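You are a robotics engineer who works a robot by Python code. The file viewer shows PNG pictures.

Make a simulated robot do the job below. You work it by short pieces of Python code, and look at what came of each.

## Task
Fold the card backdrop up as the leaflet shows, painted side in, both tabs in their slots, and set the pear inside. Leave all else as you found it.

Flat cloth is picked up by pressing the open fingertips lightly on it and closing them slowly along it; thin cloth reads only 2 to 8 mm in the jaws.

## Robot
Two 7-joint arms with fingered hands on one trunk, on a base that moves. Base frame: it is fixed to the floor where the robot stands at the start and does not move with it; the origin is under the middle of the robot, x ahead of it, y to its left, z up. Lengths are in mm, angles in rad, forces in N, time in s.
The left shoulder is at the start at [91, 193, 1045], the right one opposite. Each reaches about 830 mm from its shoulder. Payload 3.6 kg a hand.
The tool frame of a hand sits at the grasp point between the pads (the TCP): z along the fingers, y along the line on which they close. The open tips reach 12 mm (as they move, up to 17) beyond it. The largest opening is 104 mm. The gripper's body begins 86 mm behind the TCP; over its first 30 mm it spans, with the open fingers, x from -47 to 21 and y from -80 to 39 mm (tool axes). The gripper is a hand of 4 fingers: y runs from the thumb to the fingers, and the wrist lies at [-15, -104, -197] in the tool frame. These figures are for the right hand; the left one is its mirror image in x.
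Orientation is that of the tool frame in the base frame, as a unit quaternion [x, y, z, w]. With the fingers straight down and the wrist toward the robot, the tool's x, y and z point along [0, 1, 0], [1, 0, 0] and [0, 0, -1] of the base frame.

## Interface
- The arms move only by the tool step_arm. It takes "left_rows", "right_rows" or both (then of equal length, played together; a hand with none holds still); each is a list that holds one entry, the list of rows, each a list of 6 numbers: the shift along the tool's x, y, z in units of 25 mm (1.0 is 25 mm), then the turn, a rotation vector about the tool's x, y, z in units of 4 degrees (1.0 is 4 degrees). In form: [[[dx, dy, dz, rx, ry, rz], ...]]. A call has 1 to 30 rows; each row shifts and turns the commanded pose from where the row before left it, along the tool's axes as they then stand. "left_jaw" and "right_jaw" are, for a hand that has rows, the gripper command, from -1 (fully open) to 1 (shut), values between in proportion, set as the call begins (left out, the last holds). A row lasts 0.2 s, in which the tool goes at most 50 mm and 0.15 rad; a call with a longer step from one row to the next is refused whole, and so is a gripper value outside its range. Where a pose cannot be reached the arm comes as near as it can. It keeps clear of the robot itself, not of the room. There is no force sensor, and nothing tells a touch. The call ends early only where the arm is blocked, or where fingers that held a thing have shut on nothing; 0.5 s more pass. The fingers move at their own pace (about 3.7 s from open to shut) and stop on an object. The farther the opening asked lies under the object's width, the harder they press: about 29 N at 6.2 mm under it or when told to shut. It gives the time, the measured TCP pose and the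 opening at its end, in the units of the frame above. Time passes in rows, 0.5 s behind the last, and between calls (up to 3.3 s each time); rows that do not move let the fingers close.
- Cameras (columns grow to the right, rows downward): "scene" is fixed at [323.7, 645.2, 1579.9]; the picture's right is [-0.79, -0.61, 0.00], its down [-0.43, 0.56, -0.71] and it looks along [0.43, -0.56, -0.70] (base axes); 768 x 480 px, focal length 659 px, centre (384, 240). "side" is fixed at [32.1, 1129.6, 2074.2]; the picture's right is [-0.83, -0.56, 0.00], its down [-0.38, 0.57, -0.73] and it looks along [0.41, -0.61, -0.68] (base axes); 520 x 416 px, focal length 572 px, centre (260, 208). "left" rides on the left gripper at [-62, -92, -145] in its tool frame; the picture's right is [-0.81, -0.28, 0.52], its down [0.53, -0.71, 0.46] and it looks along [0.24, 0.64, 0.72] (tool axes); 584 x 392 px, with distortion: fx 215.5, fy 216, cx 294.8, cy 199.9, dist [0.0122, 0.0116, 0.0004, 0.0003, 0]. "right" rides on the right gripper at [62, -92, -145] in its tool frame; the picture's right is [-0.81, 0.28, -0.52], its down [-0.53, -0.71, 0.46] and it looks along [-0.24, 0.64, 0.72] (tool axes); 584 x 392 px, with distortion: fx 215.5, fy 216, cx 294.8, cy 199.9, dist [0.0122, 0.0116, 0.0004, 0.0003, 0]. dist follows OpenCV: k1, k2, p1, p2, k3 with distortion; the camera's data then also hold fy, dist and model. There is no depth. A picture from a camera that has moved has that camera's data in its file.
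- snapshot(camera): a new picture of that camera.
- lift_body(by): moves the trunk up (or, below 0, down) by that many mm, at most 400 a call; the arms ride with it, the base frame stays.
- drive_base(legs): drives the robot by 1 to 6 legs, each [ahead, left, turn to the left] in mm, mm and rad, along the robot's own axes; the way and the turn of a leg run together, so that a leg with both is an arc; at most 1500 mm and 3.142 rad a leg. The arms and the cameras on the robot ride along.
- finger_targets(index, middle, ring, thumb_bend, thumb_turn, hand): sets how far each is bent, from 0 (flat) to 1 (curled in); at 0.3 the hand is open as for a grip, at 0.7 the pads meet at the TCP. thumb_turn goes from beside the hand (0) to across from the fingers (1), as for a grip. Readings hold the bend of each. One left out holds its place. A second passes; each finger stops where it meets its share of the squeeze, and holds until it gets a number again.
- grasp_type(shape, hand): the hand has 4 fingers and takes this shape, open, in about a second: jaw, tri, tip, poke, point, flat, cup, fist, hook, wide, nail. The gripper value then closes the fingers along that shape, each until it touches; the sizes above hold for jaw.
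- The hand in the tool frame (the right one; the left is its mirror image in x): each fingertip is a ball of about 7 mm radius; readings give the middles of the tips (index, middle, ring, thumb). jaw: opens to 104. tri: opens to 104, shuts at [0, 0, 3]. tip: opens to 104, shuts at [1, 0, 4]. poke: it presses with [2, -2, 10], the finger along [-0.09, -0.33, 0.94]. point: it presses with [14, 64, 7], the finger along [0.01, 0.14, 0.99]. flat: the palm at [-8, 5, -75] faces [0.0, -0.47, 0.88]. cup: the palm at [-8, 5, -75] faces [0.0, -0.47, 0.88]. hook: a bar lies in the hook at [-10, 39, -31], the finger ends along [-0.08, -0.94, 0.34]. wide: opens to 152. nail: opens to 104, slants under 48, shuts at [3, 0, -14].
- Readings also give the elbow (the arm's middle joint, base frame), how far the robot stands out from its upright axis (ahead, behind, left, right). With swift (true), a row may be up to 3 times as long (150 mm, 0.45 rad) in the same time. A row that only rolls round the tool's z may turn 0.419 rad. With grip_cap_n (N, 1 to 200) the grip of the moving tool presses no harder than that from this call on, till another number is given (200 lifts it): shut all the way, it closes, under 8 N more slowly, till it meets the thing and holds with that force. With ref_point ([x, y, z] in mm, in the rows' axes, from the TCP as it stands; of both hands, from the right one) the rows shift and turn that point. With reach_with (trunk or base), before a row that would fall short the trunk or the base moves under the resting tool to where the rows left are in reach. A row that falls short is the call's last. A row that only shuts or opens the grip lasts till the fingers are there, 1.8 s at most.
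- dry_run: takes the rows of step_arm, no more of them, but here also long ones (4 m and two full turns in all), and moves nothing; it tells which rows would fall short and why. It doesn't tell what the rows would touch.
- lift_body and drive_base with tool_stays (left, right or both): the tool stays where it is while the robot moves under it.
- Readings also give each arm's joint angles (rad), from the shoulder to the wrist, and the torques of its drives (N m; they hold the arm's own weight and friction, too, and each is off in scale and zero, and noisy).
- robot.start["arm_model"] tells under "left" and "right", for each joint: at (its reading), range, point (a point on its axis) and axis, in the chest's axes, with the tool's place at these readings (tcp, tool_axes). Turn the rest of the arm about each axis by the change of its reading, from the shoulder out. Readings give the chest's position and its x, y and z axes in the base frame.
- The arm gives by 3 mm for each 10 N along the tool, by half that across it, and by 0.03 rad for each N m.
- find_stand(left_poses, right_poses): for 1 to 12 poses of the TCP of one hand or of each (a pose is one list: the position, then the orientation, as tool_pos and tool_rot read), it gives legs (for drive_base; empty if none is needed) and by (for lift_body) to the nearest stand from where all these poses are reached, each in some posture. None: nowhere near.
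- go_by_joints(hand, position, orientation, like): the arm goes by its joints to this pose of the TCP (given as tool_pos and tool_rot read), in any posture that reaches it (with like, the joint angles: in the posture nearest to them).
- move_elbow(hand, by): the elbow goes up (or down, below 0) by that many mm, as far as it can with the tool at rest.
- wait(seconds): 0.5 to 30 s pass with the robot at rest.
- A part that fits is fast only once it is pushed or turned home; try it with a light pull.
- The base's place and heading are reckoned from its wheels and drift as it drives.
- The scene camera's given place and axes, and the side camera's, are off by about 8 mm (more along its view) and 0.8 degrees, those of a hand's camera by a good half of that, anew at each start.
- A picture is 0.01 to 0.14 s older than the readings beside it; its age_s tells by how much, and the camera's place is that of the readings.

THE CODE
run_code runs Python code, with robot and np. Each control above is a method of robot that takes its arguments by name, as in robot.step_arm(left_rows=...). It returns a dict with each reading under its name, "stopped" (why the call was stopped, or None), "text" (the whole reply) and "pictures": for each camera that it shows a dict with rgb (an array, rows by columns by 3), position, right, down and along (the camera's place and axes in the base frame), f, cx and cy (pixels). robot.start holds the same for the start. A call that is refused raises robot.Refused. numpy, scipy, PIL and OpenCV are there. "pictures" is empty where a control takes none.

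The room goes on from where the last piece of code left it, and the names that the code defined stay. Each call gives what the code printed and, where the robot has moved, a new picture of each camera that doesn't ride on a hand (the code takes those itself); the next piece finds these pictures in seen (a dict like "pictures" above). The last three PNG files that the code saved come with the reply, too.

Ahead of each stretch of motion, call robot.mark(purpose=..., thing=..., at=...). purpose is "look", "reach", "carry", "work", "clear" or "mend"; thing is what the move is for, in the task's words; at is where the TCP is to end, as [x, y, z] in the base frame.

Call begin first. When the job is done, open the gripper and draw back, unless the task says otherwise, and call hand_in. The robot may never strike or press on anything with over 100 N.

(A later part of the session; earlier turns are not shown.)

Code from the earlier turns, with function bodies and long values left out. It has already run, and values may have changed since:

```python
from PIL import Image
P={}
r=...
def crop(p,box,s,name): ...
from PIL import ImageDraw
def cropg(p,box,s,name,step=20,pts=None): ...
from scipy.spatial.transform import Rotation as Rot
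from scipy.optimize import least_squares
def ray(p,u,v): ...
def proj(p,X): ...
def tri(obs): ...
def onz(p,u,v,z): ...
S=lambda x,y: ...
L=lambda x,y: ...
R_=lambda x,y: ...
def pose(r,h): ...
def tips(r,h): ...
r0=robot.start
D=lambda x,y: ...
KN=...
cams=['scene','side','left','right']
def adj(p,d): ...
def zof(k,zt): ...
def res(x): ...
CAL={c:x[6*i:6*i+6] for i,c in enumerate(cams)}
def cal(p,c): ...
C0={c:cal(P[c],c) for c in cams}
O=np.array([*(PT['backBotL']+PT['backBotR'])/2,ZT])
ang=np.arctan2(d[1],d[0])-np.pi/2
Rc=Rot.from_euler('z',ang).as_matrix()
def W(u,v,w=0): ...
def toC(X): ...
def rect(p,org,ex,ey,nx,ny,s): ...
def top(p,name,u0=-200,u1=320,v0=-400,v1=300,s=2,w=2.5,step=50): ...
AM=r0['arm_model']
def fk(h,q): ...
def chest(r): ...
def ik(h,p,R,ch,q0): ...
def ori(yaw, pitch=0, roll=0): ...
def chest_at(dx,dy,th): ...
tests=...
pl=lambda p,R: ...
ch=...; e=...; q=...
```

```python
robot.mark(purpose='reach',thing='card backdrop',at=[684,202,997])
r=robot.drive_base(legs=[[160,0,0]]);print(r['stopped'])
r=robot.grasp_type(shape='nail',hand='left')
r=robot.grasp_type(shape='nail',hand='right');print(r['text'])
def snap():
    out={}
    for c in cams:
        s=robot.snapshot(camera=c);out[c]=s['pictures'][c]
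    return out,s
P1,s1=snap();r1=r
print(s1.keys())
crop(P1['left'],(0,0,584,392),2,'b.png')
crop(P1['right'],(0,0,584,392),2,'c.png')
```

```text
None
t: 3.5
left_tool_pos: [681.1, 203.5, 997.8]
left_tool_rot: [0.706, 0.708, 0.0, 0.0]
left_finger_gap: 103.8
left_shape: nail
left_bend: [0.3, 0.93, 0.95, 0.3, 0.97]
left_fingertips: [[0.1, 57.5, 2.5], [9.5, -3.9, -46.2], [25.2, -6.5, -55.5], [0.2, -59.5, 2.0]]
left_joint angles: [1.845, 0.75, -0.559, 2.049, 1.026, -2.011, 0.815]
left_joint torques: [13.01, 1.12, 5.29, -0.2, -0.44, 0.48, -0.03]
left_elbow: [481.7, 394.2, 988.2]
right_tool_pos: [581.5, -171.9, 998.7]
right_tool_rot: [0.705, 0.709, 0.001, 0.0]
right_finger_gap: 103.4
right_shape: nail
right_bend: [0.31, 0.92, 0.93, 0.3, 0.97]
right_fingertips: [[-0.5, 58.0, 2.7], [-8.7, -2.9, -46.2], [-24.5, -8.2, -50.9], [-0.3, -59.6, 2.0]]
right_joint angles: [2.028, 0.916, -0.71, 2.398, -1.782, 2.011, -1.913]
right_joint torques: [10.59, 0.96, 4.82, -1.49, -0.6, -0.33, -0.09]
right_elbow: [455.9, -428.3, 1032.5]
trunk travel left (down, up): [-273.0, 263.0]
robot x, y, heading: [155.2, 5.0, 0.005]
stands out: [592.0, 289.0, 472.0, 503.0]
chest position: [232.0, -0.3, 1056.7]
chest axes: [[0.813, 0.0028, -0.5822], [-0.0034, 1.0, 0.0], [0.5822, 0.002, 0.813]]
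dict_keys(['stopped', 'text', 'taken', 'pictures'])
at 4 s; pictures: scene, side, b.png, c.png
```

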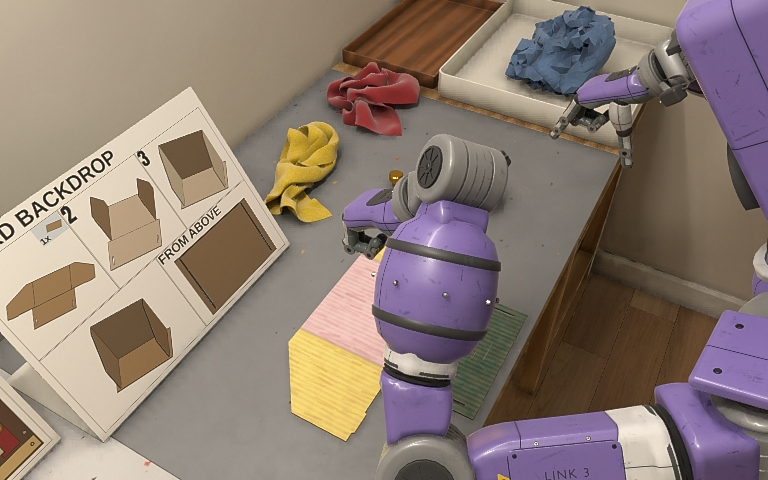

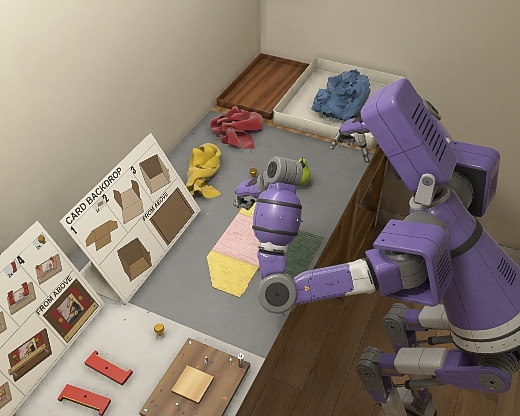

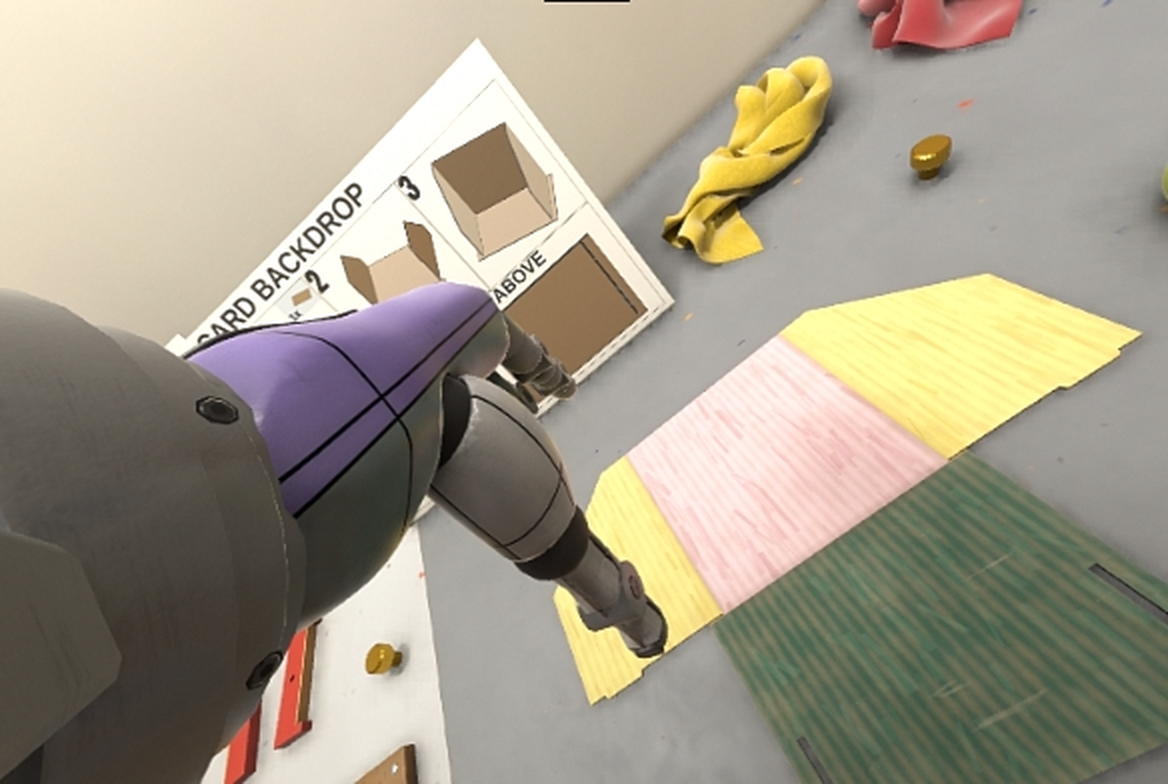

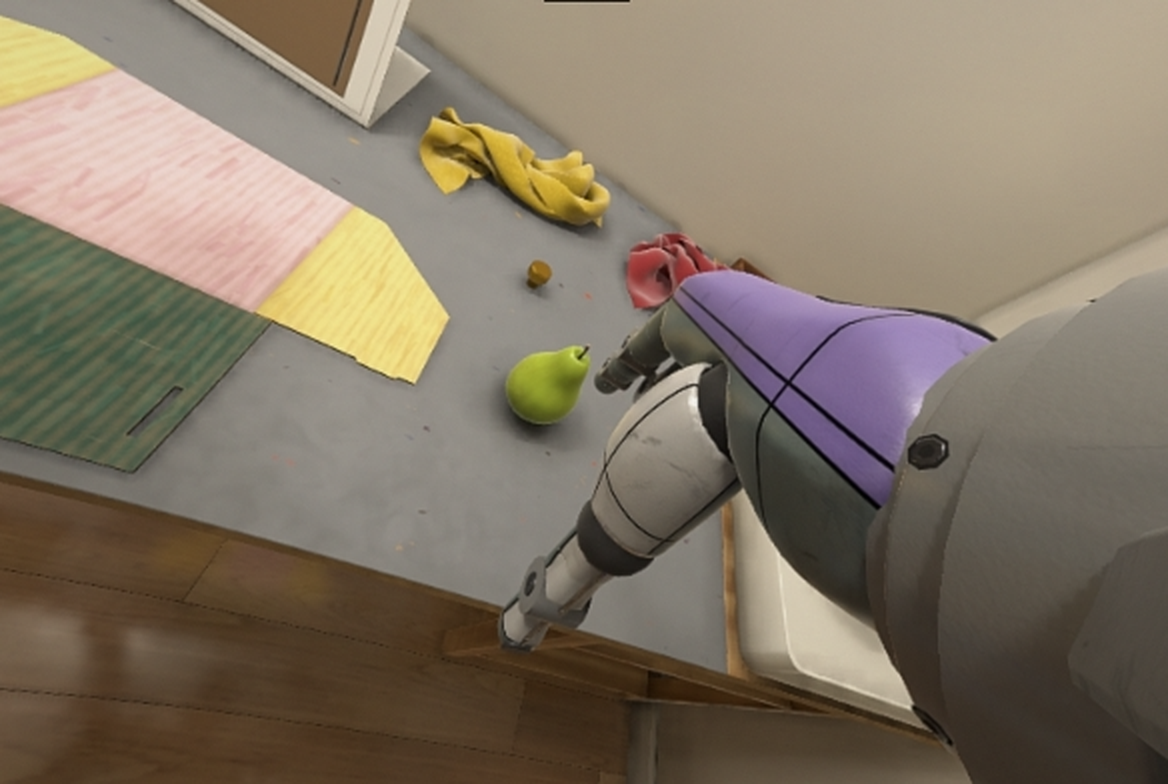

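```python
from scipy.spatial.transform import Slerp
from scipy.interpolate import make_interp_spline
CMD={h:pose(r,h) for h in ('left','right')}
LAST=r
def torows(h,path):
    p,R=CMD[h];rows=[]
    for p2,R2 in path:
        rows.append([*map(float,R.T@(p2-p)/25),*map(float,np.degrees(Rot.from_matrix(R.T@R2).as_rotvec())/4)]);p,R=p2,R2
    return [rows]
def ease(t): return t*t*(3-2*t)
def line(h,p,R=None,n=10,via=(),start=None):
    p0,R0=start or CMD[h];R=R0 if R is None else R
    sl=Slerp([0,1],Rot.from_matrix([R0,R]));out=[]
    for t in ease(np.arange(1,n+1)/n):
        c=[np.array(p0)]+[np.array(v) for v in via]+[np.array(p)]
        while len(c)>1: c=[a*(1-t)+b*t for a,b in zip(c,c[1:])]
        out.append((c[0],sl(t).as_matrix()))
    return out
def args(left,right):
    n=max(len(a) for a in (left,right) if a);kw={}
    for h,a in (('left',left),('right',right)):
        if a: kw[h+'_rows']=torows(h,a+[a[-1]]*(n-len(a)))
    return kw
def dry(left=None,right=None):
    t=robot.dry_run(**args(left,right))['text'];print(t);return t
def status(r,hs=('left','right')):
    for h in hs:
        p,R=pose(r,h)
        print(h,'tcp',toC(p),'err',(p-CMD[h][0])@Rc,'rot',np.degrees(Rot.from_matrix(R@CMD[h][1].T).as_rotvec())@Rc,'gap',r[h+'_finger_gap'],'idx',toC(tips(r,h)[0]),'thb',toC(tips(r,h)[3]),'elb',toC(r[h+'_elbow']))
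        print('   ',r[h+'_fingertips'][0],r[h+'_fingertips'][3],r[h+'_joint angles'],r[h+'_joint torques'])
def go(left=None,right=None,quiet=False,**kw):
    global LAST
    r=robot.step_arm(**args(left,right),**kw);LAST=r
    for h,a in (('left',left),('right',right)):
        if a: CMD[h]=a[-1]
    if r['stopped']: print('STOPPED',r['stopped'])
    if not quiet: status(r,[h for h,a in (('left',left),('right',right)) if a])
    return r
TH=2.0
def model(b=0,l=0,rr=0,off=(0,0,0),w=0):
    # outlines of the painted face (w=0) or the plain face (w=-TH); hinges on the painted face
    Rb=Rot.from_euler('y',-b,degrees=True).as_matrix();Ro=Rot.from_euler('z',off[2],degrees=True).as_matrix()
    F=lambda pts:[W(*(Ro@np.array(q,float)+[off[0],off[1],TH])) for q in pts]
    M={'floor':F([(0,102.5,w),(-130.7,102.5,w),(-130.7,-102.5,w),(0,-102.5,w)]),
       'back':F([Rb@q for q in [(0,89.6,w),(158.3,89.6,w),(158.3,-89.6,w),(0,-89.6,w)]])}
    for s,a,nm in ((1,l,'L'),(-1,rr,'R')):
        Rw=Rot.from_euler('x',s*a,degrees=True).as_matrix()
        M['wing'+nm]=F([Rb@(Rw@[u,s*d,w]+[0,s*89.6,0]) for u,d in [(.5,0),(.5,75.5),(-2.5,77),(-2.5,108.5),(.5,110),(.5,124.4),(86.8,124.4),(158.3,30.6),(158.3,0)]])
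        M['slot'+nm]=F([(-74.5,s*87.5,w),(-112.5,s*87.5,w),(-112.5,s*92.5,w),(-74.5,s*92.5,w)])
    return M
def show(p,name,box=None,s=2,M=None,pts=None):
    h,w_=np.asarray(p['rgb']).shape[:2];box=box or (0,0,w_,h)
    cropg(p,box,s,name,pts=None if pts is None else proj(p,pts)-.5)
    if M:
        im=Image.open(name);d=ImageDraw.Draw(im)
        for k,poly in M.items():
            for a,b in zip(poly,poly[1:]+poly[:1]):
                X=np.linspace(a,b,max(2,int(np.linalg.norm(a-b)/3)));X=X[(X-p['position'])@p['along']>30]
                if len(X):
                    for q in (proj(p,X)-box[:2])*s: d.rectangle([q[0]-.5,q[1]-.5,q[0]+.5,q[1]+.5],fill=(0,60,255))
        im.save(name)
pL=line('left',W(45,105,35),ori(-90),20,via=[W(35,110,150)])
pR=line('right',W(43,-202,35),ori(-90,-5),20,via=[W(-20,-200,190),W(43,-195,130)])
dry(pL,pR)
show(cal(P1['left'],'left'),'b.png',M=model())
show(cal(P1['right'],'right'),'c.png',M=model())
```

```text
every row is in reach
left fingertips at the last pose, as now bent (base frame): [[703.0, 184.0, 833.0], [703.0, 247.0, 882.0], [719.0, 252.0, 890.0], [686.0, 301.0, 833.0]]
right fingertips at the last pose, as now bent (base frame): [[747.0, -122.0, 826.0], [730.0, -67.0, 880.0], [713.0, -65.0, 887.0], [730.0, -6.0, 837.0]]
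at 4 s; pictures: scene, side, b.png, c.png
```

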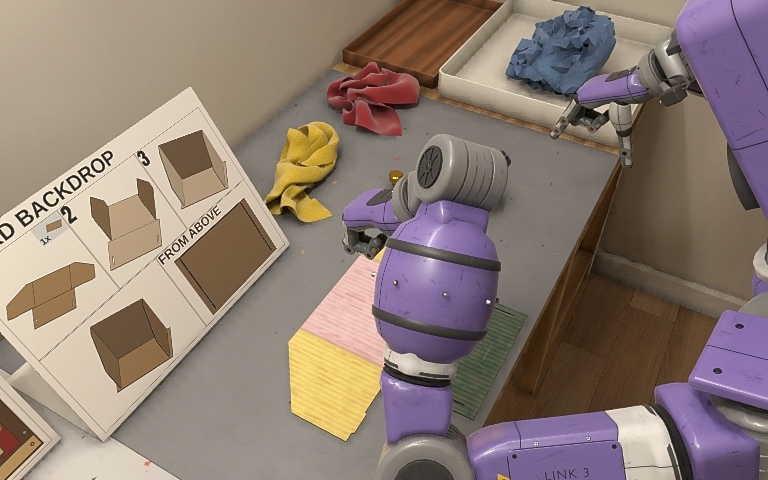

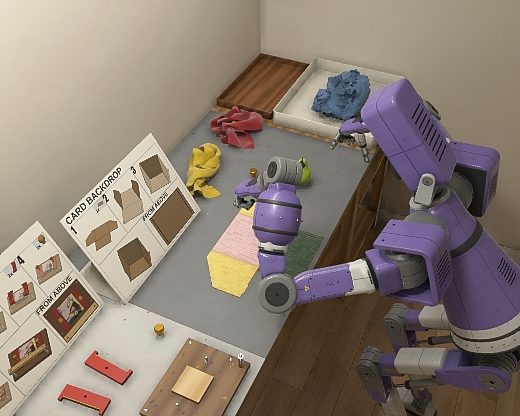

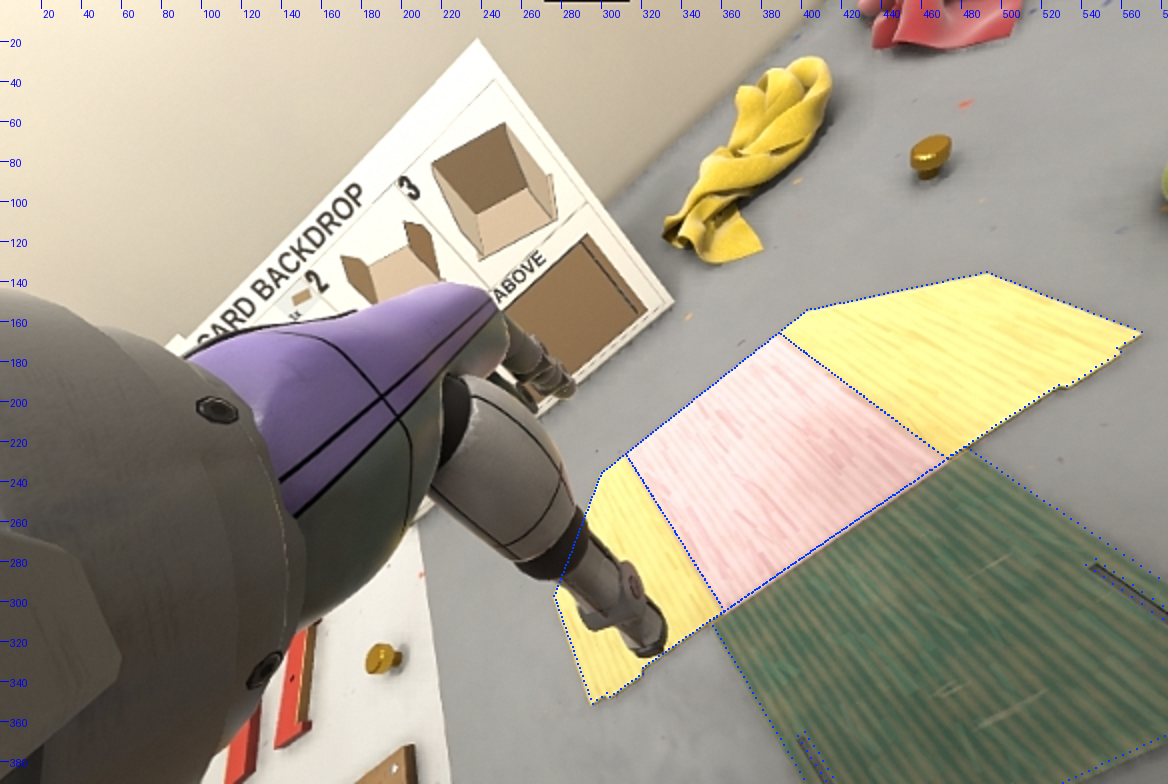

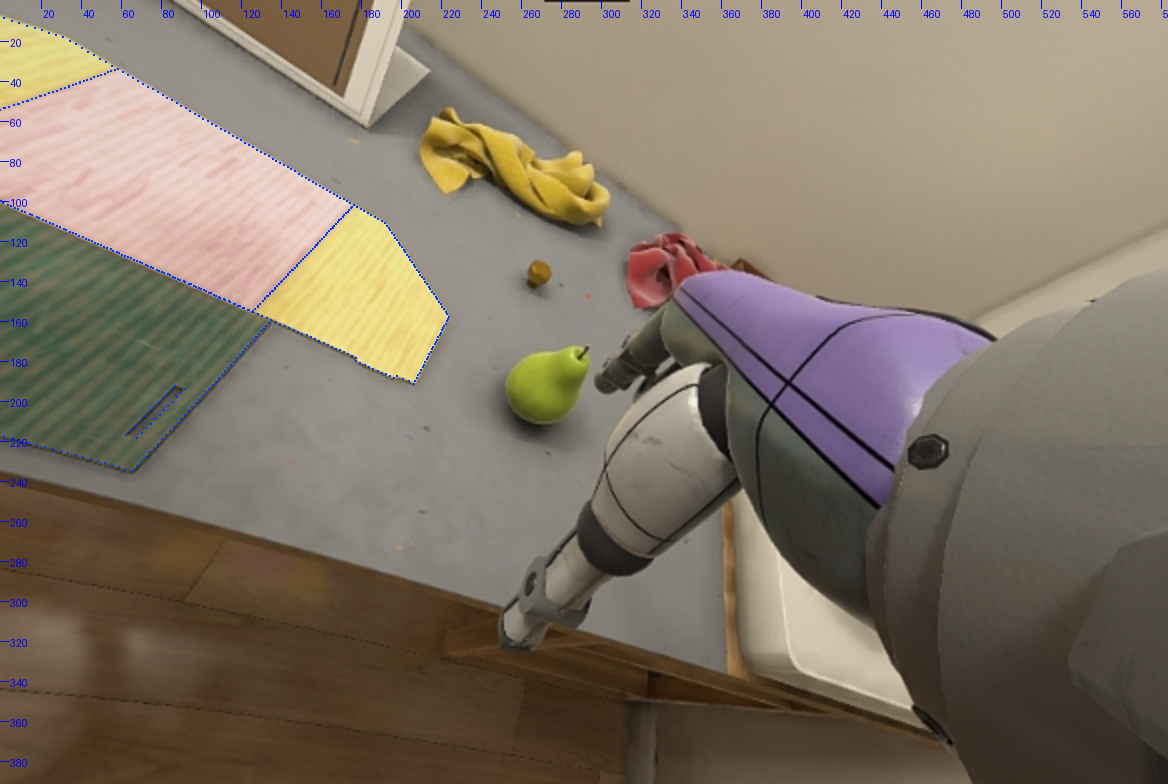

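```python
def mark(purpose,thing,p): robot.mark(purpose=purpose,thing=thing,at=[round(float(a),1) for a in p])
mark('reach','card backdrop, right wing',pR[-1][0])
r=go(pL,pR,left_jaw=0.3,right_jaw=0.3);print(r['text'])
def look():
    global PP,C
    PP,_=snap();C={c:cal(PP[c],c) for c in cams};HIST.append((PP,LAST));return C
HIST=[(P,r0),(P1,r1)]
look()
show(C['left'],'b.png',M=model(),pts=tips(r,'left'))
show(C['right'],'c.png',M=model(),pts=tips(r,'right'))
```

```text
left tcp [ 44.  105.4  34.2] err [-1.   0.4 -0.8] rot [ 0.1 -0.   0.1] gap 37.3 idx [41.5 80.5 48.2] thb [ 42.7 131.4  49.7] elb [-188.5  321.2  134.2]
    [-2.5, 24.9, -14.0] [-1.2, -26.0, -15.4] [1.538, 0.862, -0.592, 1.536, 1.658, -1.604, -0.927] [13.19, 4.32, 6.2, 1.84, 0.46, 0.45, -0.03]
right tcp [  41.2 -204.1   32.9] err [-1.8 -2.1 -2.1] rot [0.1 0.1 0. ] gap 36.5 idx [  43.  -229.6   45.2] thb [  43.  -179.2   50.4] elb [-162.3 -331.5  302. ]
    [1.7, 24.3, -14.5] [1.7, -26.3, -15.2] [2.416, 0.171, -1.932, 1.337, -1.597, 1.773, -0.62] [17.6, 1.33, 5.65, -1.55, -0.44, 0.31, -0.06]
t: 8.0
left_tool_pos: [695.0, 241.3, 834.0]
left_tool_rot: [0.997, 0.075, 0.0, -0.001]
left_finger_gap: 37.3
left_shape: nail
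left_bend: [0.67, 0.93, 0.95, 0.46, 1.0]
left_fingertips: [[-2.5, 24.9, -14.0], [9.5, -3.9, -46.2], [25.2, -6.5, -55.5], [-1.2, -26.0, -15.4]]
left_joint angles: [1.538, 0.862, -0.592, 1.536, 1.658, -1.604, -0.927]
left_joint torques: [13.19, 4.32, 6.2, 1.84, 0.46, 0.45, -0.03]
left_elbow: [433.2, 420.5, 934.0]
right_tool_pos: [737.9, -65.2, 832.7]
right_tool_rot: [0.996, 0.074, -0.004, -0.044]
right_finger_gap: 36.5
right_shape: nail
right_bend: [0.67, 0.93, 0.95, 0.46, 1.0]
right_fingertips: [[1.7, 24.3, -14.5], [-9.2, -3.7, -47.5], [-24.6, -7.2, -54.9], [1.7, -26.3, -15.2]]
right_joint angles: [2.416, 0.171, -1.932, 1.337, -1.597, 1.773, -0.62]
right_joint torques: [17.6, 1.33, 5.65, -1.55, -0.44, 0.31, -0.06]
right_elbow: [555.4, -221.2, 1101.8]
left joints allow a turn about the tool's z of: [2.094, -3.665]
right joints allow a turn about the tool's z of: [1.047, -2.269]
trunk travel left (down, up): [-273.0, 263.0]
robot x, y, heading: [155.2, 5.0, 0.005]
stands out: [646.0, 289.0, 494.0, 292.0]
chest position: [232.1, -0.3, 1056.2]
chest axes: [[0.8128, 0.0028, -0.5825], [-0.0034, 1.0, 0.0], [0.5825, 0.002, 0.8128]]
at 8 s; pictures: scene, side, b.png, c.png
```

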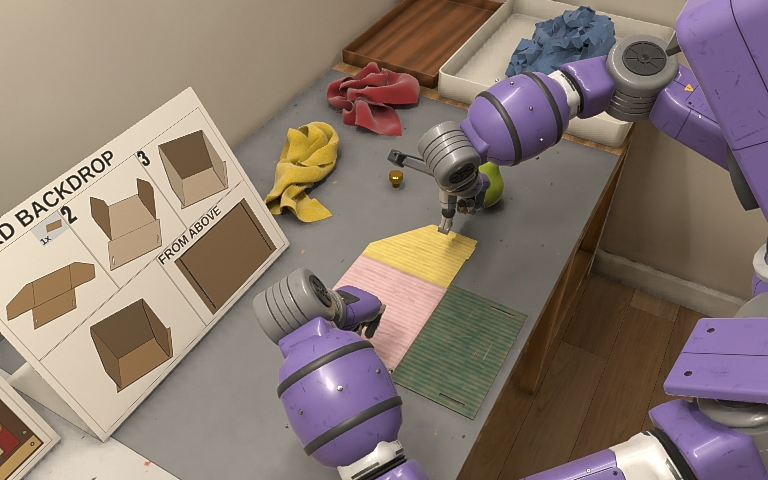

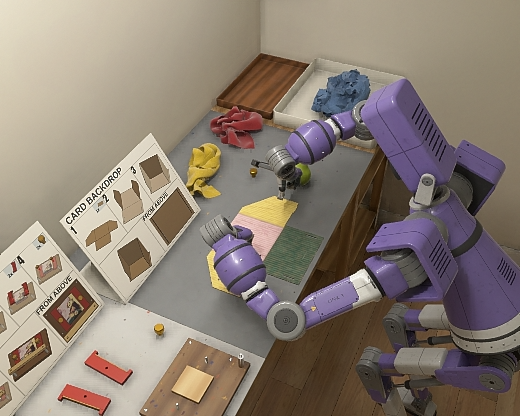

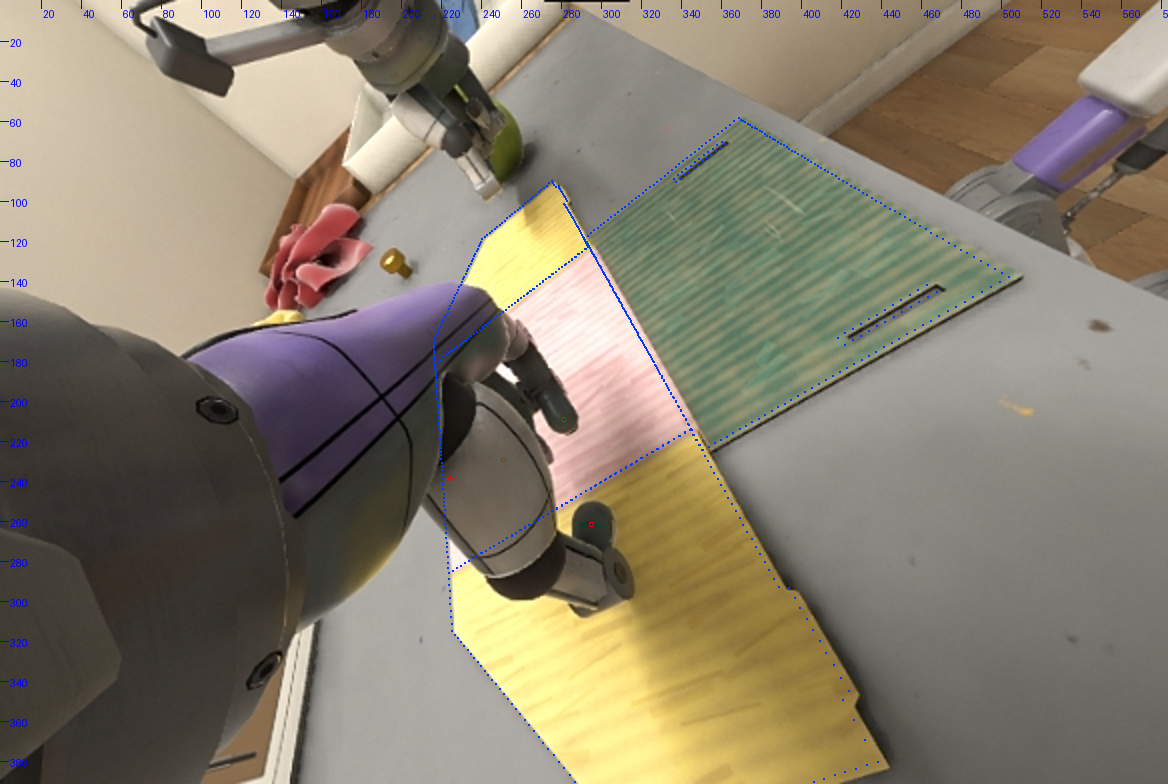

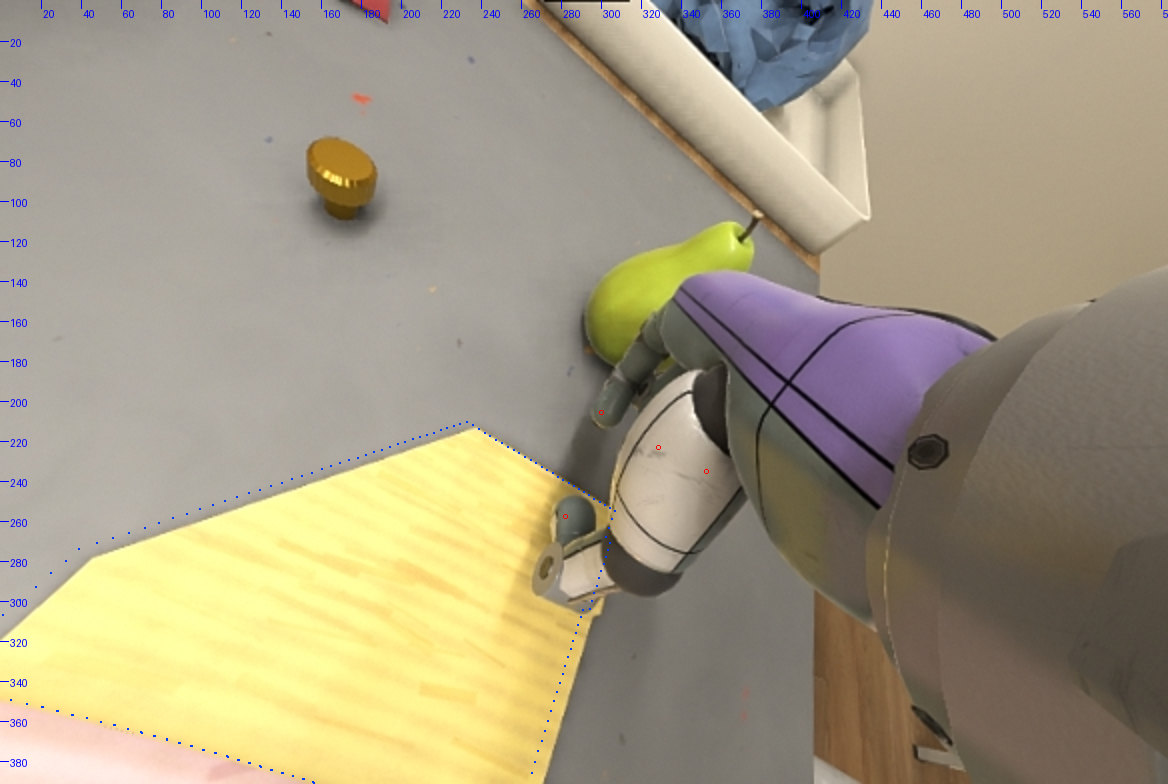

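```python
from scipy.ndimage import map_coordinates
def cls(c):
    r_,g,b=c;s=r_+g+b+1e-6
    if (g-b)/s>0.10 and r_>=g*0.98 and s>220: return 'wing'
    if g>r_*0.97 and (g-b)/s>0.035 and s>130: return 'floor'
    if r_>170 and (r_-g)/s>0.015 and abs(g-b)/s<0.05: return 'back'
    return ''
def edgeobs(p,M,rng=7,keys=None,step=5):
    im=np.asarray(p['rgb']).astype(float);h,w_=im.shape[:2];out=[];ts=np.arange(-rng-3,rng+3.01,.25)
    for k,poly in M.items():
        if k.startswith('slot') or (keys and k not in keys): continue
        cen=np.mean(poly,0)
        for i in range(len(poly)):
            a,b=poly[i],poly[(i+1)%len(poly)];Ln=np.linalg.norm(a-b)
            if Ln<20: continue
            for f in np.arange(7,Ln-6,step)/Ln:
                X=a+(b-a)*f
                if (X-p['position'])@p['along']<40: continue
                q,q2,q3=proj(p,[X,X+(b-a)/Ln,X+(cen-X)*.01]);t=(q2-q)/np.linalg.norm(q2-q);n=np.array([t[1],-t[0]])
                if n@(q3-q)>0:n=-n
                if not(12<q[0]<w_-12 and 12<q[1]<h-12): continue
                pr=np.mean([np.stack([map_coordinates(im[...,c],[q[1]+o*t[1]+ts*n[1]-.5,q[0]+o*t[0]+ts*n[0]-.5],order=1) for c in range(3)],1) for o in(-1,0,1)],0)
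                g=np.linalg.norm(pr[6:]-pr[:-6],axis=1);tt=ts[3:-3];best=None
                for j in range(9,len(g)-9):
                    if g[j]>22 and g[j]>=g[j-3:j+4].max() and cls(pr[j+3-8])==k.rstrip('LR') and cls(pr[j+3+10])!=k.rstrip('LR'): best=j;break
                if best is not None: out.append((k,i,f,q+tt[best]*n,n))
    return out
def eres(p,M,obs):
    if not obs: return np.zeros(0)
    X=np.array([M[k][i]*(1-f)+M[k][(i+1)%len(M[k])]*f for k,i,f,q,n in obs])
    return np.sum((proj(p,X)-np.array([o[3] for o in obs]))*np.array([o[4] for o in obs]),1)
M0=model()
views=[(i,c) for i in range(3) for c in('left','right')]+[(0,'scene'),(0,'side'),(2,'scene')]
EO={(i,c):edgeobs(cal(HIST[i][0][c],c),M0,8 if c in('left','right') else 3) for i,c in views}
print({k:len(v) for k,v in EO.items()})
for i in range(3):
  for h in('left','right'):
    p,R=pose(HIST[i][1],h);q=HIST[i][0][h];print(i,h,(q['position']-p)@R,(q['along']@R).round(3).tolist())
show(C['left'],'b.png',(230,150,350,320),6,pts=tips(r,'left'))
show(C['right'],'c.png',(240,150,360,320),6,pts=tips(r,'right'))
show(C['left'],'a.png',(200,30,300,130),8,pts=tips(r,'right'))
```

```text
{(0, 'left'): 387, (0, 'right'): 367, (1, 'left'): 357, (1, 'right'): 265, (2, 'left'): 278, (2, 'right'): 66, (0, 'scene'): 380, (0, 'side'): 368, (2, 'scene'): 282}
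0 left [ -62.5  -91.6 -144.9] [0.244, 0.647, 0.723]
0 right [  64.9  -91.7 -143.1] [-0.242, 0.645, 0.725]
1 left [ -62.1  -91.3 -144.4] [0.244, 0.644, 0.725]
1 right [  62.3  -91.2 -144.3] [-0.245, 0.643, 0.725]
2 left [ -62.8  -92.  -144.2] [0.245, 0.644, 0.725]
2 right [  63.1  -93.3 -145.5] [-0.242, 0.646, 0.724]
at 8 s; pictures: b.png, c.png, a.png
```

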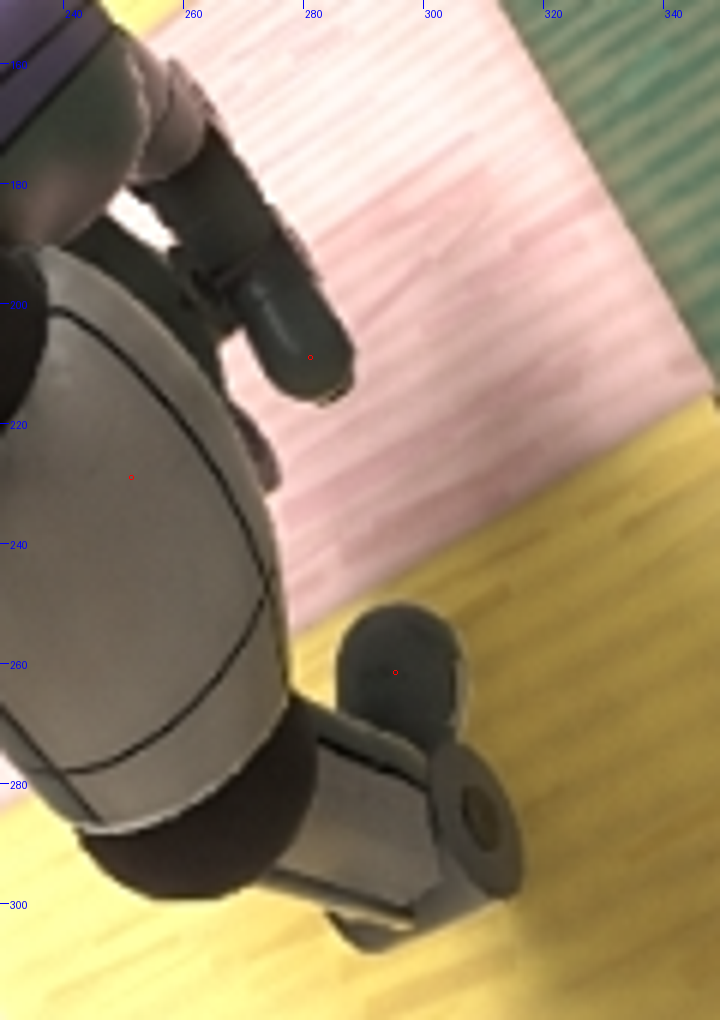

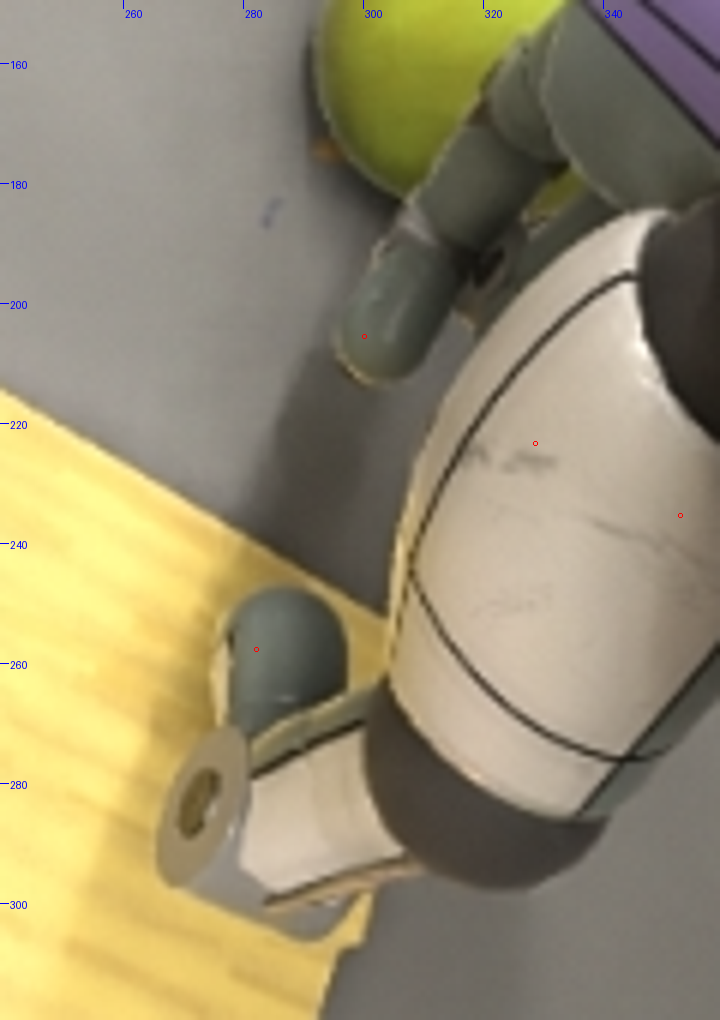

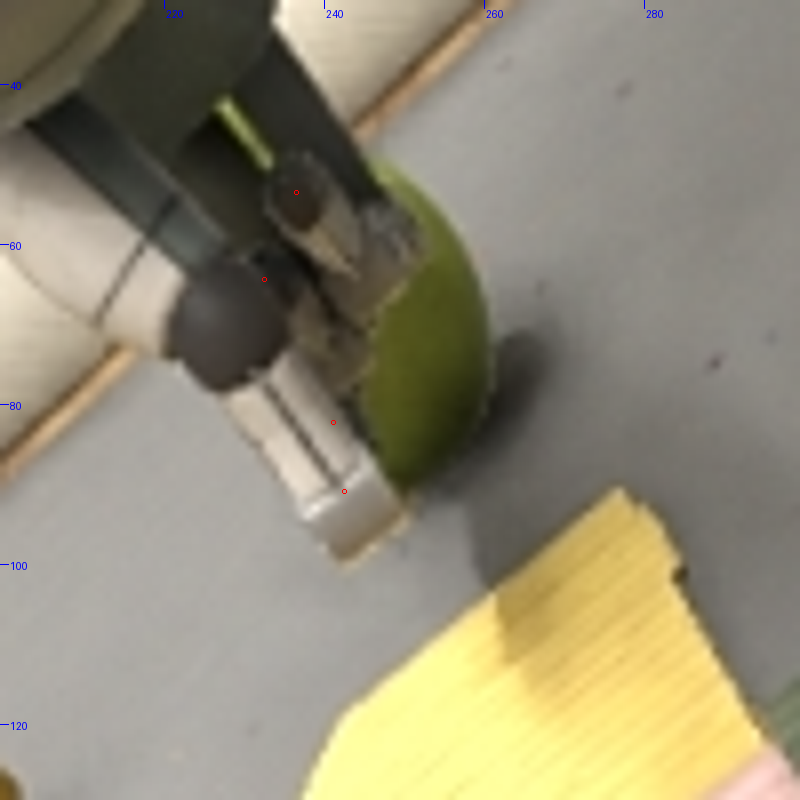

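```python
def toolcam(h):
    # nominal hand camera in the tool frame
    q=dict(HIST[1][0][h]);Rs=[]
    for PPi,ri in HIST[:3]:
        p,R=pose(ri,h);Rs.append(R.T@np.stack([PPi[h][k] for k in('right','down','along')],1))
    B=Rot.from_matrix(Rs).mean().as_matrix();q['right'],q['down'],q['along']=B.T
    q['position']=np.array([62.3*(1 if h=='right' else -1),-91.8,-144.7]);return q
TC={h:toolcam(h) for h in('left','right')}
KT=[('left',[-5.5,58.3,3.2],(286.3,190.5)),('left',[11,59.2,4.3],(273.7,199.3)),('left',[0,-59.5,2.1],(323.3,317.5)),
('right',[5.5,58.3,3.2],(299,187.5)),('right',[-11,59.2,4.3],(312,196.3)),('right',[0,-59.5,2.1],(259.7,315)),
('left',[-2.1,24.7,-14.2],(230+308/6,150+356/6)),('left',[-1.4,-26.1,-15.3],(230+399/6,150+666/6)),
('right',[2.1,24.5,-14.3],(240+385/6,150+336/6)),('right',[1.4,-26.1,-15.3],(240+286/6,150+649/6))]
def mv(M,sc,dx,dy,dz,dth):
    Rz=Rot.from_euler('z',dth).as_matrix()
    return {k:[O+Rz@(q-O)*[sc,sc,1]+[dx,dy,dz] for q in v] for k,v in M.items()}
hv=[v for v in views if v[1] in('left','right')]
def res2(x):
    dl={c:x[6*i:6*i+6] for i,c in enumerate(cams)};out=[]
    Ma=mv(M0,1+x[24],x[26],x[27],x[25],x[28]);Mb=mv(M0,1+x[24],x[29],x[30],x[25],x[31])
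    for (i,c) in views:
        p=adj(HIST[i][0][c],dl[c])
        if (i,c) in hv:
            j=32+6*hv.index((i,c));p=adj(p,x[j:j+6]);out+=[x[j:j+3]/.5,x[j+3:j+6]/np.radians(.1)]
        e=eres(p,Mb if i and c in('left','right') else Ma,EO[i,c]);out.append(np.tanh(e/1.0)*1.0/1.2)
    for c,X,uv in KT: out.append((proj(adj(TC[c],dl[c]),X)[0]-uv)/.8)
    for c,X,uv in KN[:4]: out.append((proj(adj(P[c],dl[c]),X)[0]-uv)/1.5)
    for i,c in enumerate(cams):
        s=1 if i<2 else .55
        out+=[x[6*i:6*i+3]/(np.array([8,8,12])*s),x[6*i+3:6*i+6]/(np.radians(.8)*s)]
    out.append((x[26:29]-x[29:32])/[3,3,.005])
    return np.concatenate(out)
x0=np.concatenate([*[CAL[c] for c in cams],np.zeros(8+6*len(hv))])
sol=least_squares(res2,x0,x_scale='jac',max_nfev=40);x=sol.x;sd=np.sqrt(np.diag(np.linalg.inv(sol.jac.T@sol.jac)))
print(sol.cost,len(sol.fun))
for i,c in enumerate(cams): print(c,x[6*i:6*i+3],np.degrees(x[6*i+3:6*i+6]).round(2).tolist())
print(x[24:32].round(4).tolist(),sd[24:32].round(4).tolist());print(x[32:].reshape(-1,6)*[1,1,1,573,573,573])
```

```text
259.00307946988335 2841
scene [-16.9  -4.2  -3.1] [0.47, 0.23, -0.33]
side [-6.   1.3  8.3] [-0.34, -0.12, -0.42]
left [-2.6  1.  -2. ] [0.26, 0.2, -0.07]
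right [4.9 2.9 1.5] [-0.17, 0.36, -0.31]
[-0.0045, -0.4738, -0.9052, -0.0998, -0.002, -1.9079, 0.5423, -0.0024] [0.0015, 0.6724, 0.6606, 0.6928, 0.0022, 0.4345, 0.4094, 0.0019]
[[ 0.1  0.2 -0.6 -0.8  0.5  0.3]
 [ 0.2  0.2 -0.1 -0.1  0.9  0.1]
 [ 0.2  0.2  0.1 -1.   0.9  0.3]
 [ 0.   0.1  0.  -0.5 -0.6 -0.2]
 [-0.5 -0.1  0.1  1.4 -1.3 -0.6]
 [-0.   0.3 -0.2 -0.4 -0.1 -0.1]]
at 8 s; pictures: none, as the robot has not moved
```

```python
CAL={c:x[6*i:6*i+6].copy() for i,c in enumerate(cams)}
for c in('scene','side'):
    B=np.stack([P[c][k] for k in('right','down','along')],1);CAL[c][:3]+=B.T@[x[29]-x[26],x[30]-x[27],0]
O=O+[x[29],x[30],x[25]];ang+=x[31];Rc=Rot.from_euler('z',ang).as_matrix();SC=1+x[24]
def model(b=0,l=0,rr=0,off=(0,0,0),w=0):
    Rb=Rot.from_euler('y',-b,degrees=True).as_matrix();Ro=Rot.from_euler('z',off[2],degrees=True).as_matrix()
    F=lambda pts:[W(*(Ro@np.array(q,float)*SC+[off[0],off[1],TH])) for q in pts]
    M={'floor':F([(0,102.5,w),(-130.7,102.5,w),(-130.7,-102.5,w),(0,-102.5,w)]),
       'back':F([Rb@q for q in [(0,89.6,w),(158.3,89.6,w),(158.3,-89.6,w),(0,-89.6,w)]])}
    for s,a,nm in ((1,l,'L'),(-1,rr,'R')):
        Rw=Rot.from_euler('x',s*a,degrees=True).as_matrix()
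        M['wing'+nm]=F([Rb@(Rw@[u,s*d,w]+[0,s*89.6,0]) for u,d in [(.5,0),(.5,75.5),(-2.5,77),(-2.5,108.5),(.5,110),(.5,124.4),(86.8,124.4),(158.3,30.6),(158.3,0)]])
        M['slot'+nm]=F([(-74.5,s*87.5,w),(-112.5,s*87.5,w),(-112.5,s*92.5,w),(-74.5,s*92.5,w)])
    return M
def campose(h,q=None):
    q=q or PP[h];B=np.stack([q[k] for k in('right','down','along')],1);Bt=np.stack([TC[h][k] for k in('right','down','along')],1)
    R=Rot.from_matrix(B@Bt.T).as_matrix();return q['position']-R@TC[h]['position'],R
def cstat(hs=('left','right')):
    for h in hs:
        p,R=campose(h);ft=np.array(LAST[h+'_fingertips'])
        print(h,'cam tcp',toC(p),'err',(p-CMD[h][0])@Rc,'idx',toC(p+R@ft[0]),'thb',toC(p+R@ft[3]))
cstat()
mark('reach','card backdrop, right wing',W(43,-198,-3))
r=go(line('left',W(45,105,-6),ori(-90,-1),8),line('right',W(43,-198,-3),ori(-90,-5),8))
look();cstat()
show(C['left'],'b.png',(200,130,400,330),5,M=model(),pts=tips(r,'left'))
show(C['right'],'c.png',(220,150,360,320),6,M=model(),pts=tips(r,'right'))
```

```text
left cam tcp [ 45.2 105.1  34.1] err [-1.4  0.8 -1.3] idx [42.9 80.2 48.1] thb [ 43.8 131.1  49.6]
right cam tcp [  44.5 -203.6   34.4] err [-0.8 -0.9 -1.1] idx [  46.3 -229.    46.7] thb [  46.1 -178.7   51.8]
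left tcp [ 45.2 105.1  -4.3] err [0.2 0.1 1.7] rot [-0.1 -0.1  0. ] gap 37.6 idx [43.5 80.1  9.9] thb [ 44.  130.8  11.5] elb [-196.4  318.   114.7]
    [-1.7, 24.7, -14.6] [-1.2, -26.0, -15.4] [1.466, 0.855, -0.606, 1.527, 1.62, -1.548, -0.983] [11.32, 4.66, 4.64, 1.44, -0.08, 0.01, -0.09]
right tcp [  41.5 -199.9   -4.2] err [-1.5 -1.9 -1.2] rot [0.1 0.1 0.2] gap 36.5 idx [  43.3 -225.4    8.1] thb [  43.2 -175.1   13.2] elb [-153.5 -322.4  283.5]
    [1.7, 24.3, -14.5] [1.7, -26.3, -15.2] [2.347, 0.154, -1.958, 1.326, -1.635, 1.726, -0.586] [17.44, 0.48, 5.87, -0.99, -0.32, 0.36, -0.09]
left cam tcp [ 45.6 104.5  -4.2] err [ 0.6 -0.5  1.8] idx [43.9 79.6 10. ] thb [ 44.5 130.3  11.6]
right cam tcp [  42.2 -199.5   -3.7] err [-0.8 -1.5 -0.7] idx [  43.9 -225.     8.6] thb [  43.8 -174.6   13.8]
at 10 s; pictures: scene, side, b.png, c.png
```

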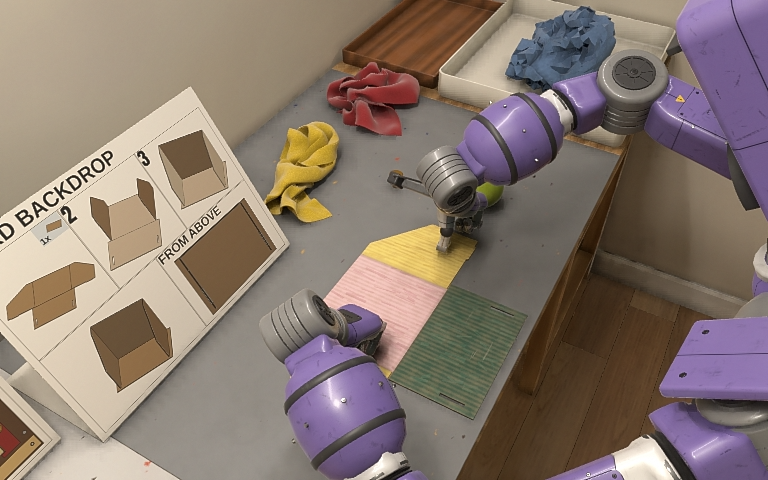

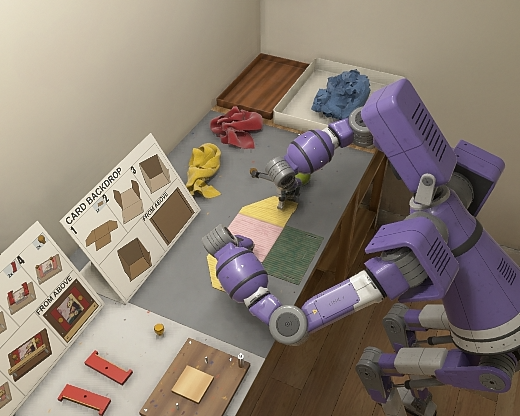

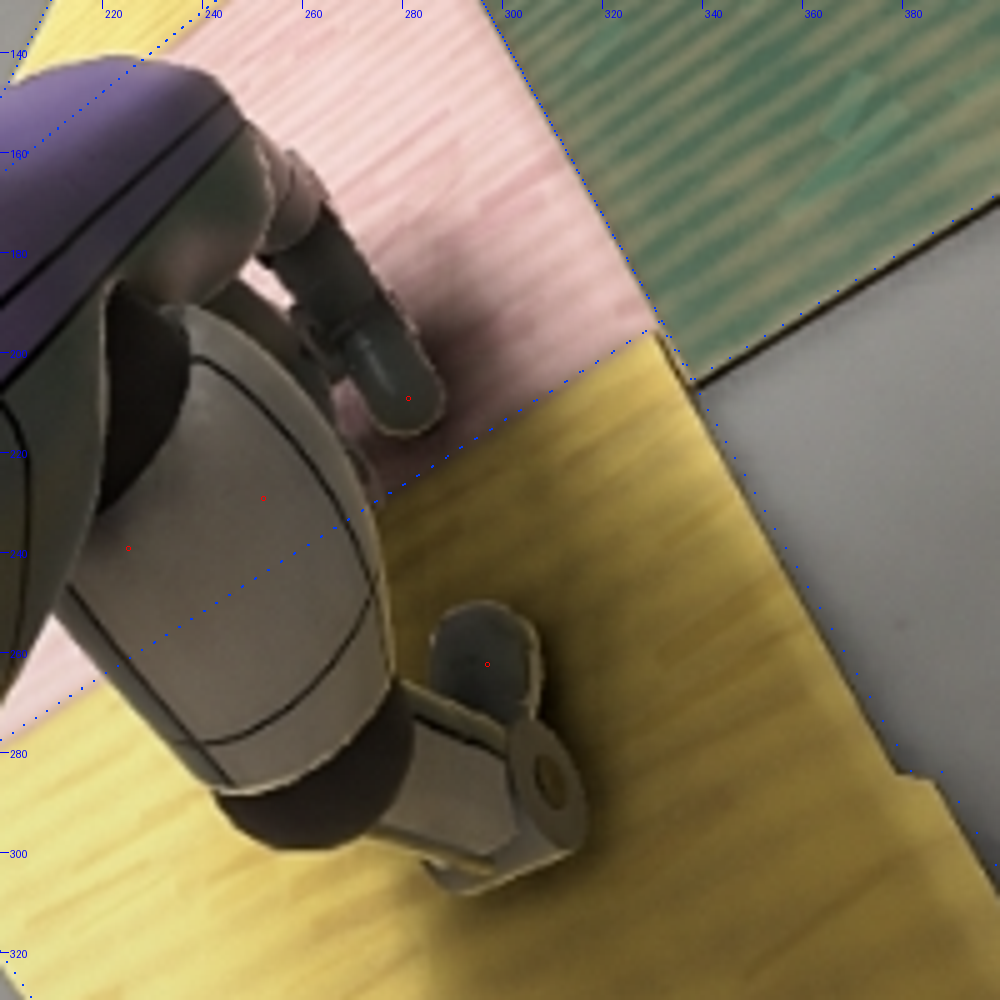

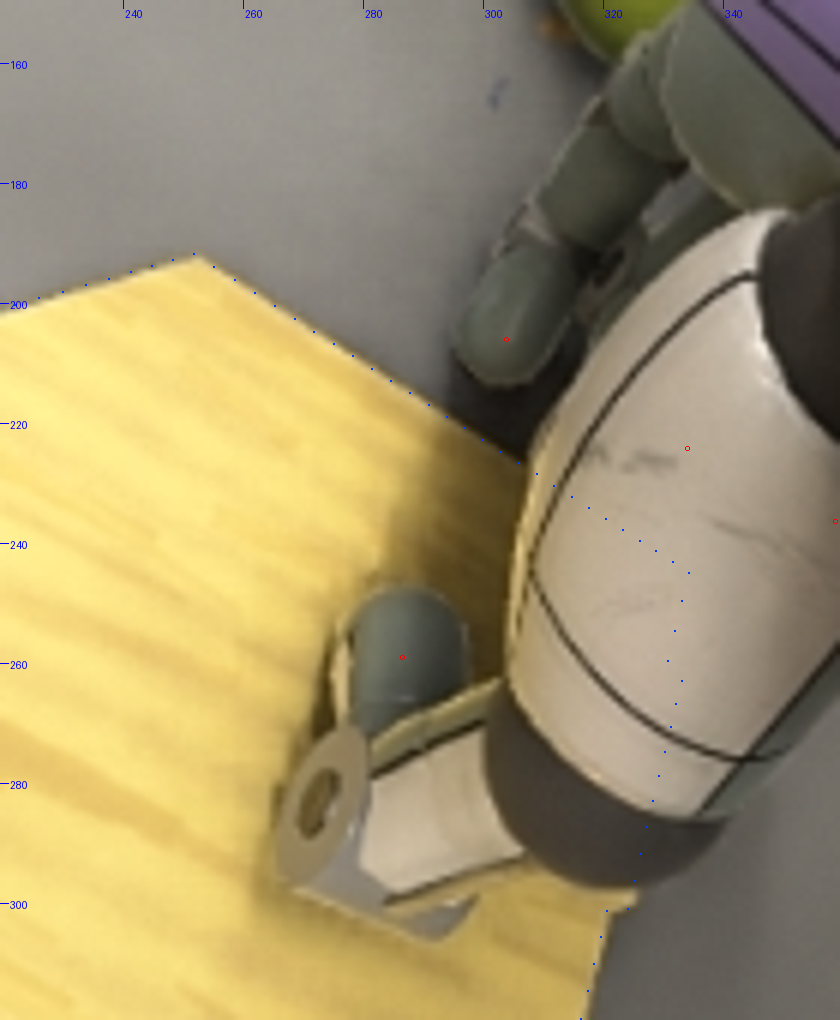

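```python
mark('work','card backdrop, right wing',W(43,-187,-5))
pR=line('right',W(43,-187,-5),None,9,via=[W(43,-198,-5.5),W(43,-197,-5)])
r=go(line('left',W(45,105,-8),None,3),pR)
look();cstat()
show(C['left'],'b.png',(180,30,380,180),5,M=model())
show(C['right'],'c.png',(220,150,360,320),6,M=model(),pts=tips(r,'right'))
```

```text
left tcp [ 44.8 105.6  -3.7] err [-0.2  0.6  4.3] rot [-0.3 -0.  -0.1] gap 36.7 idx [43.1 79.8 10. ] thb [ 43.6 131.4  12. ] elb [-195.9  318.2  118.7]
    [-1.6, 25.7, -14.0] [-1.2, -26.0, -15.4] [1.464, 0.857, -0.602, 1.525, 1.625, -1.548, -0.986] [8.98, 4.24, 3.34, 1.49, -0.41, 0.17, -0.1]
right tcp [  42.4 -188.8   -3.8] err [-0.6 -1.8  1.2] rot [-0.1 -0.   0.2] gap 36.5 idx [  43.1 -215.8    7.8] thb [  44.1 -164.    13.6] elb [-154.4 -313.5  279.8]
    [0.6, 25.9, -13.9] [1.7, -26.3, -15.2] [2.344, 0.126, -1.953, 1.304, -1.632, 1.735, -0.581] [16.01, -0.59, 5.32, -0.5, 0.15, -0.14, -0.1]
left cam tcp [ 44.5 104.1  -3.2] err [-0.5 -0.9  4.8] idx [42.7 78.3 10.5] thb [ 43.3 130.   12.5]
right cam tcp [  43.2 -190.2   -2.1] err [ 0.2 -3.2  2.9] idx [  43.8 -217.2    9.5] thb [  44.8 -165.3   15.3]
at 12 s; pictures: scene, side, b.png, c.png
```

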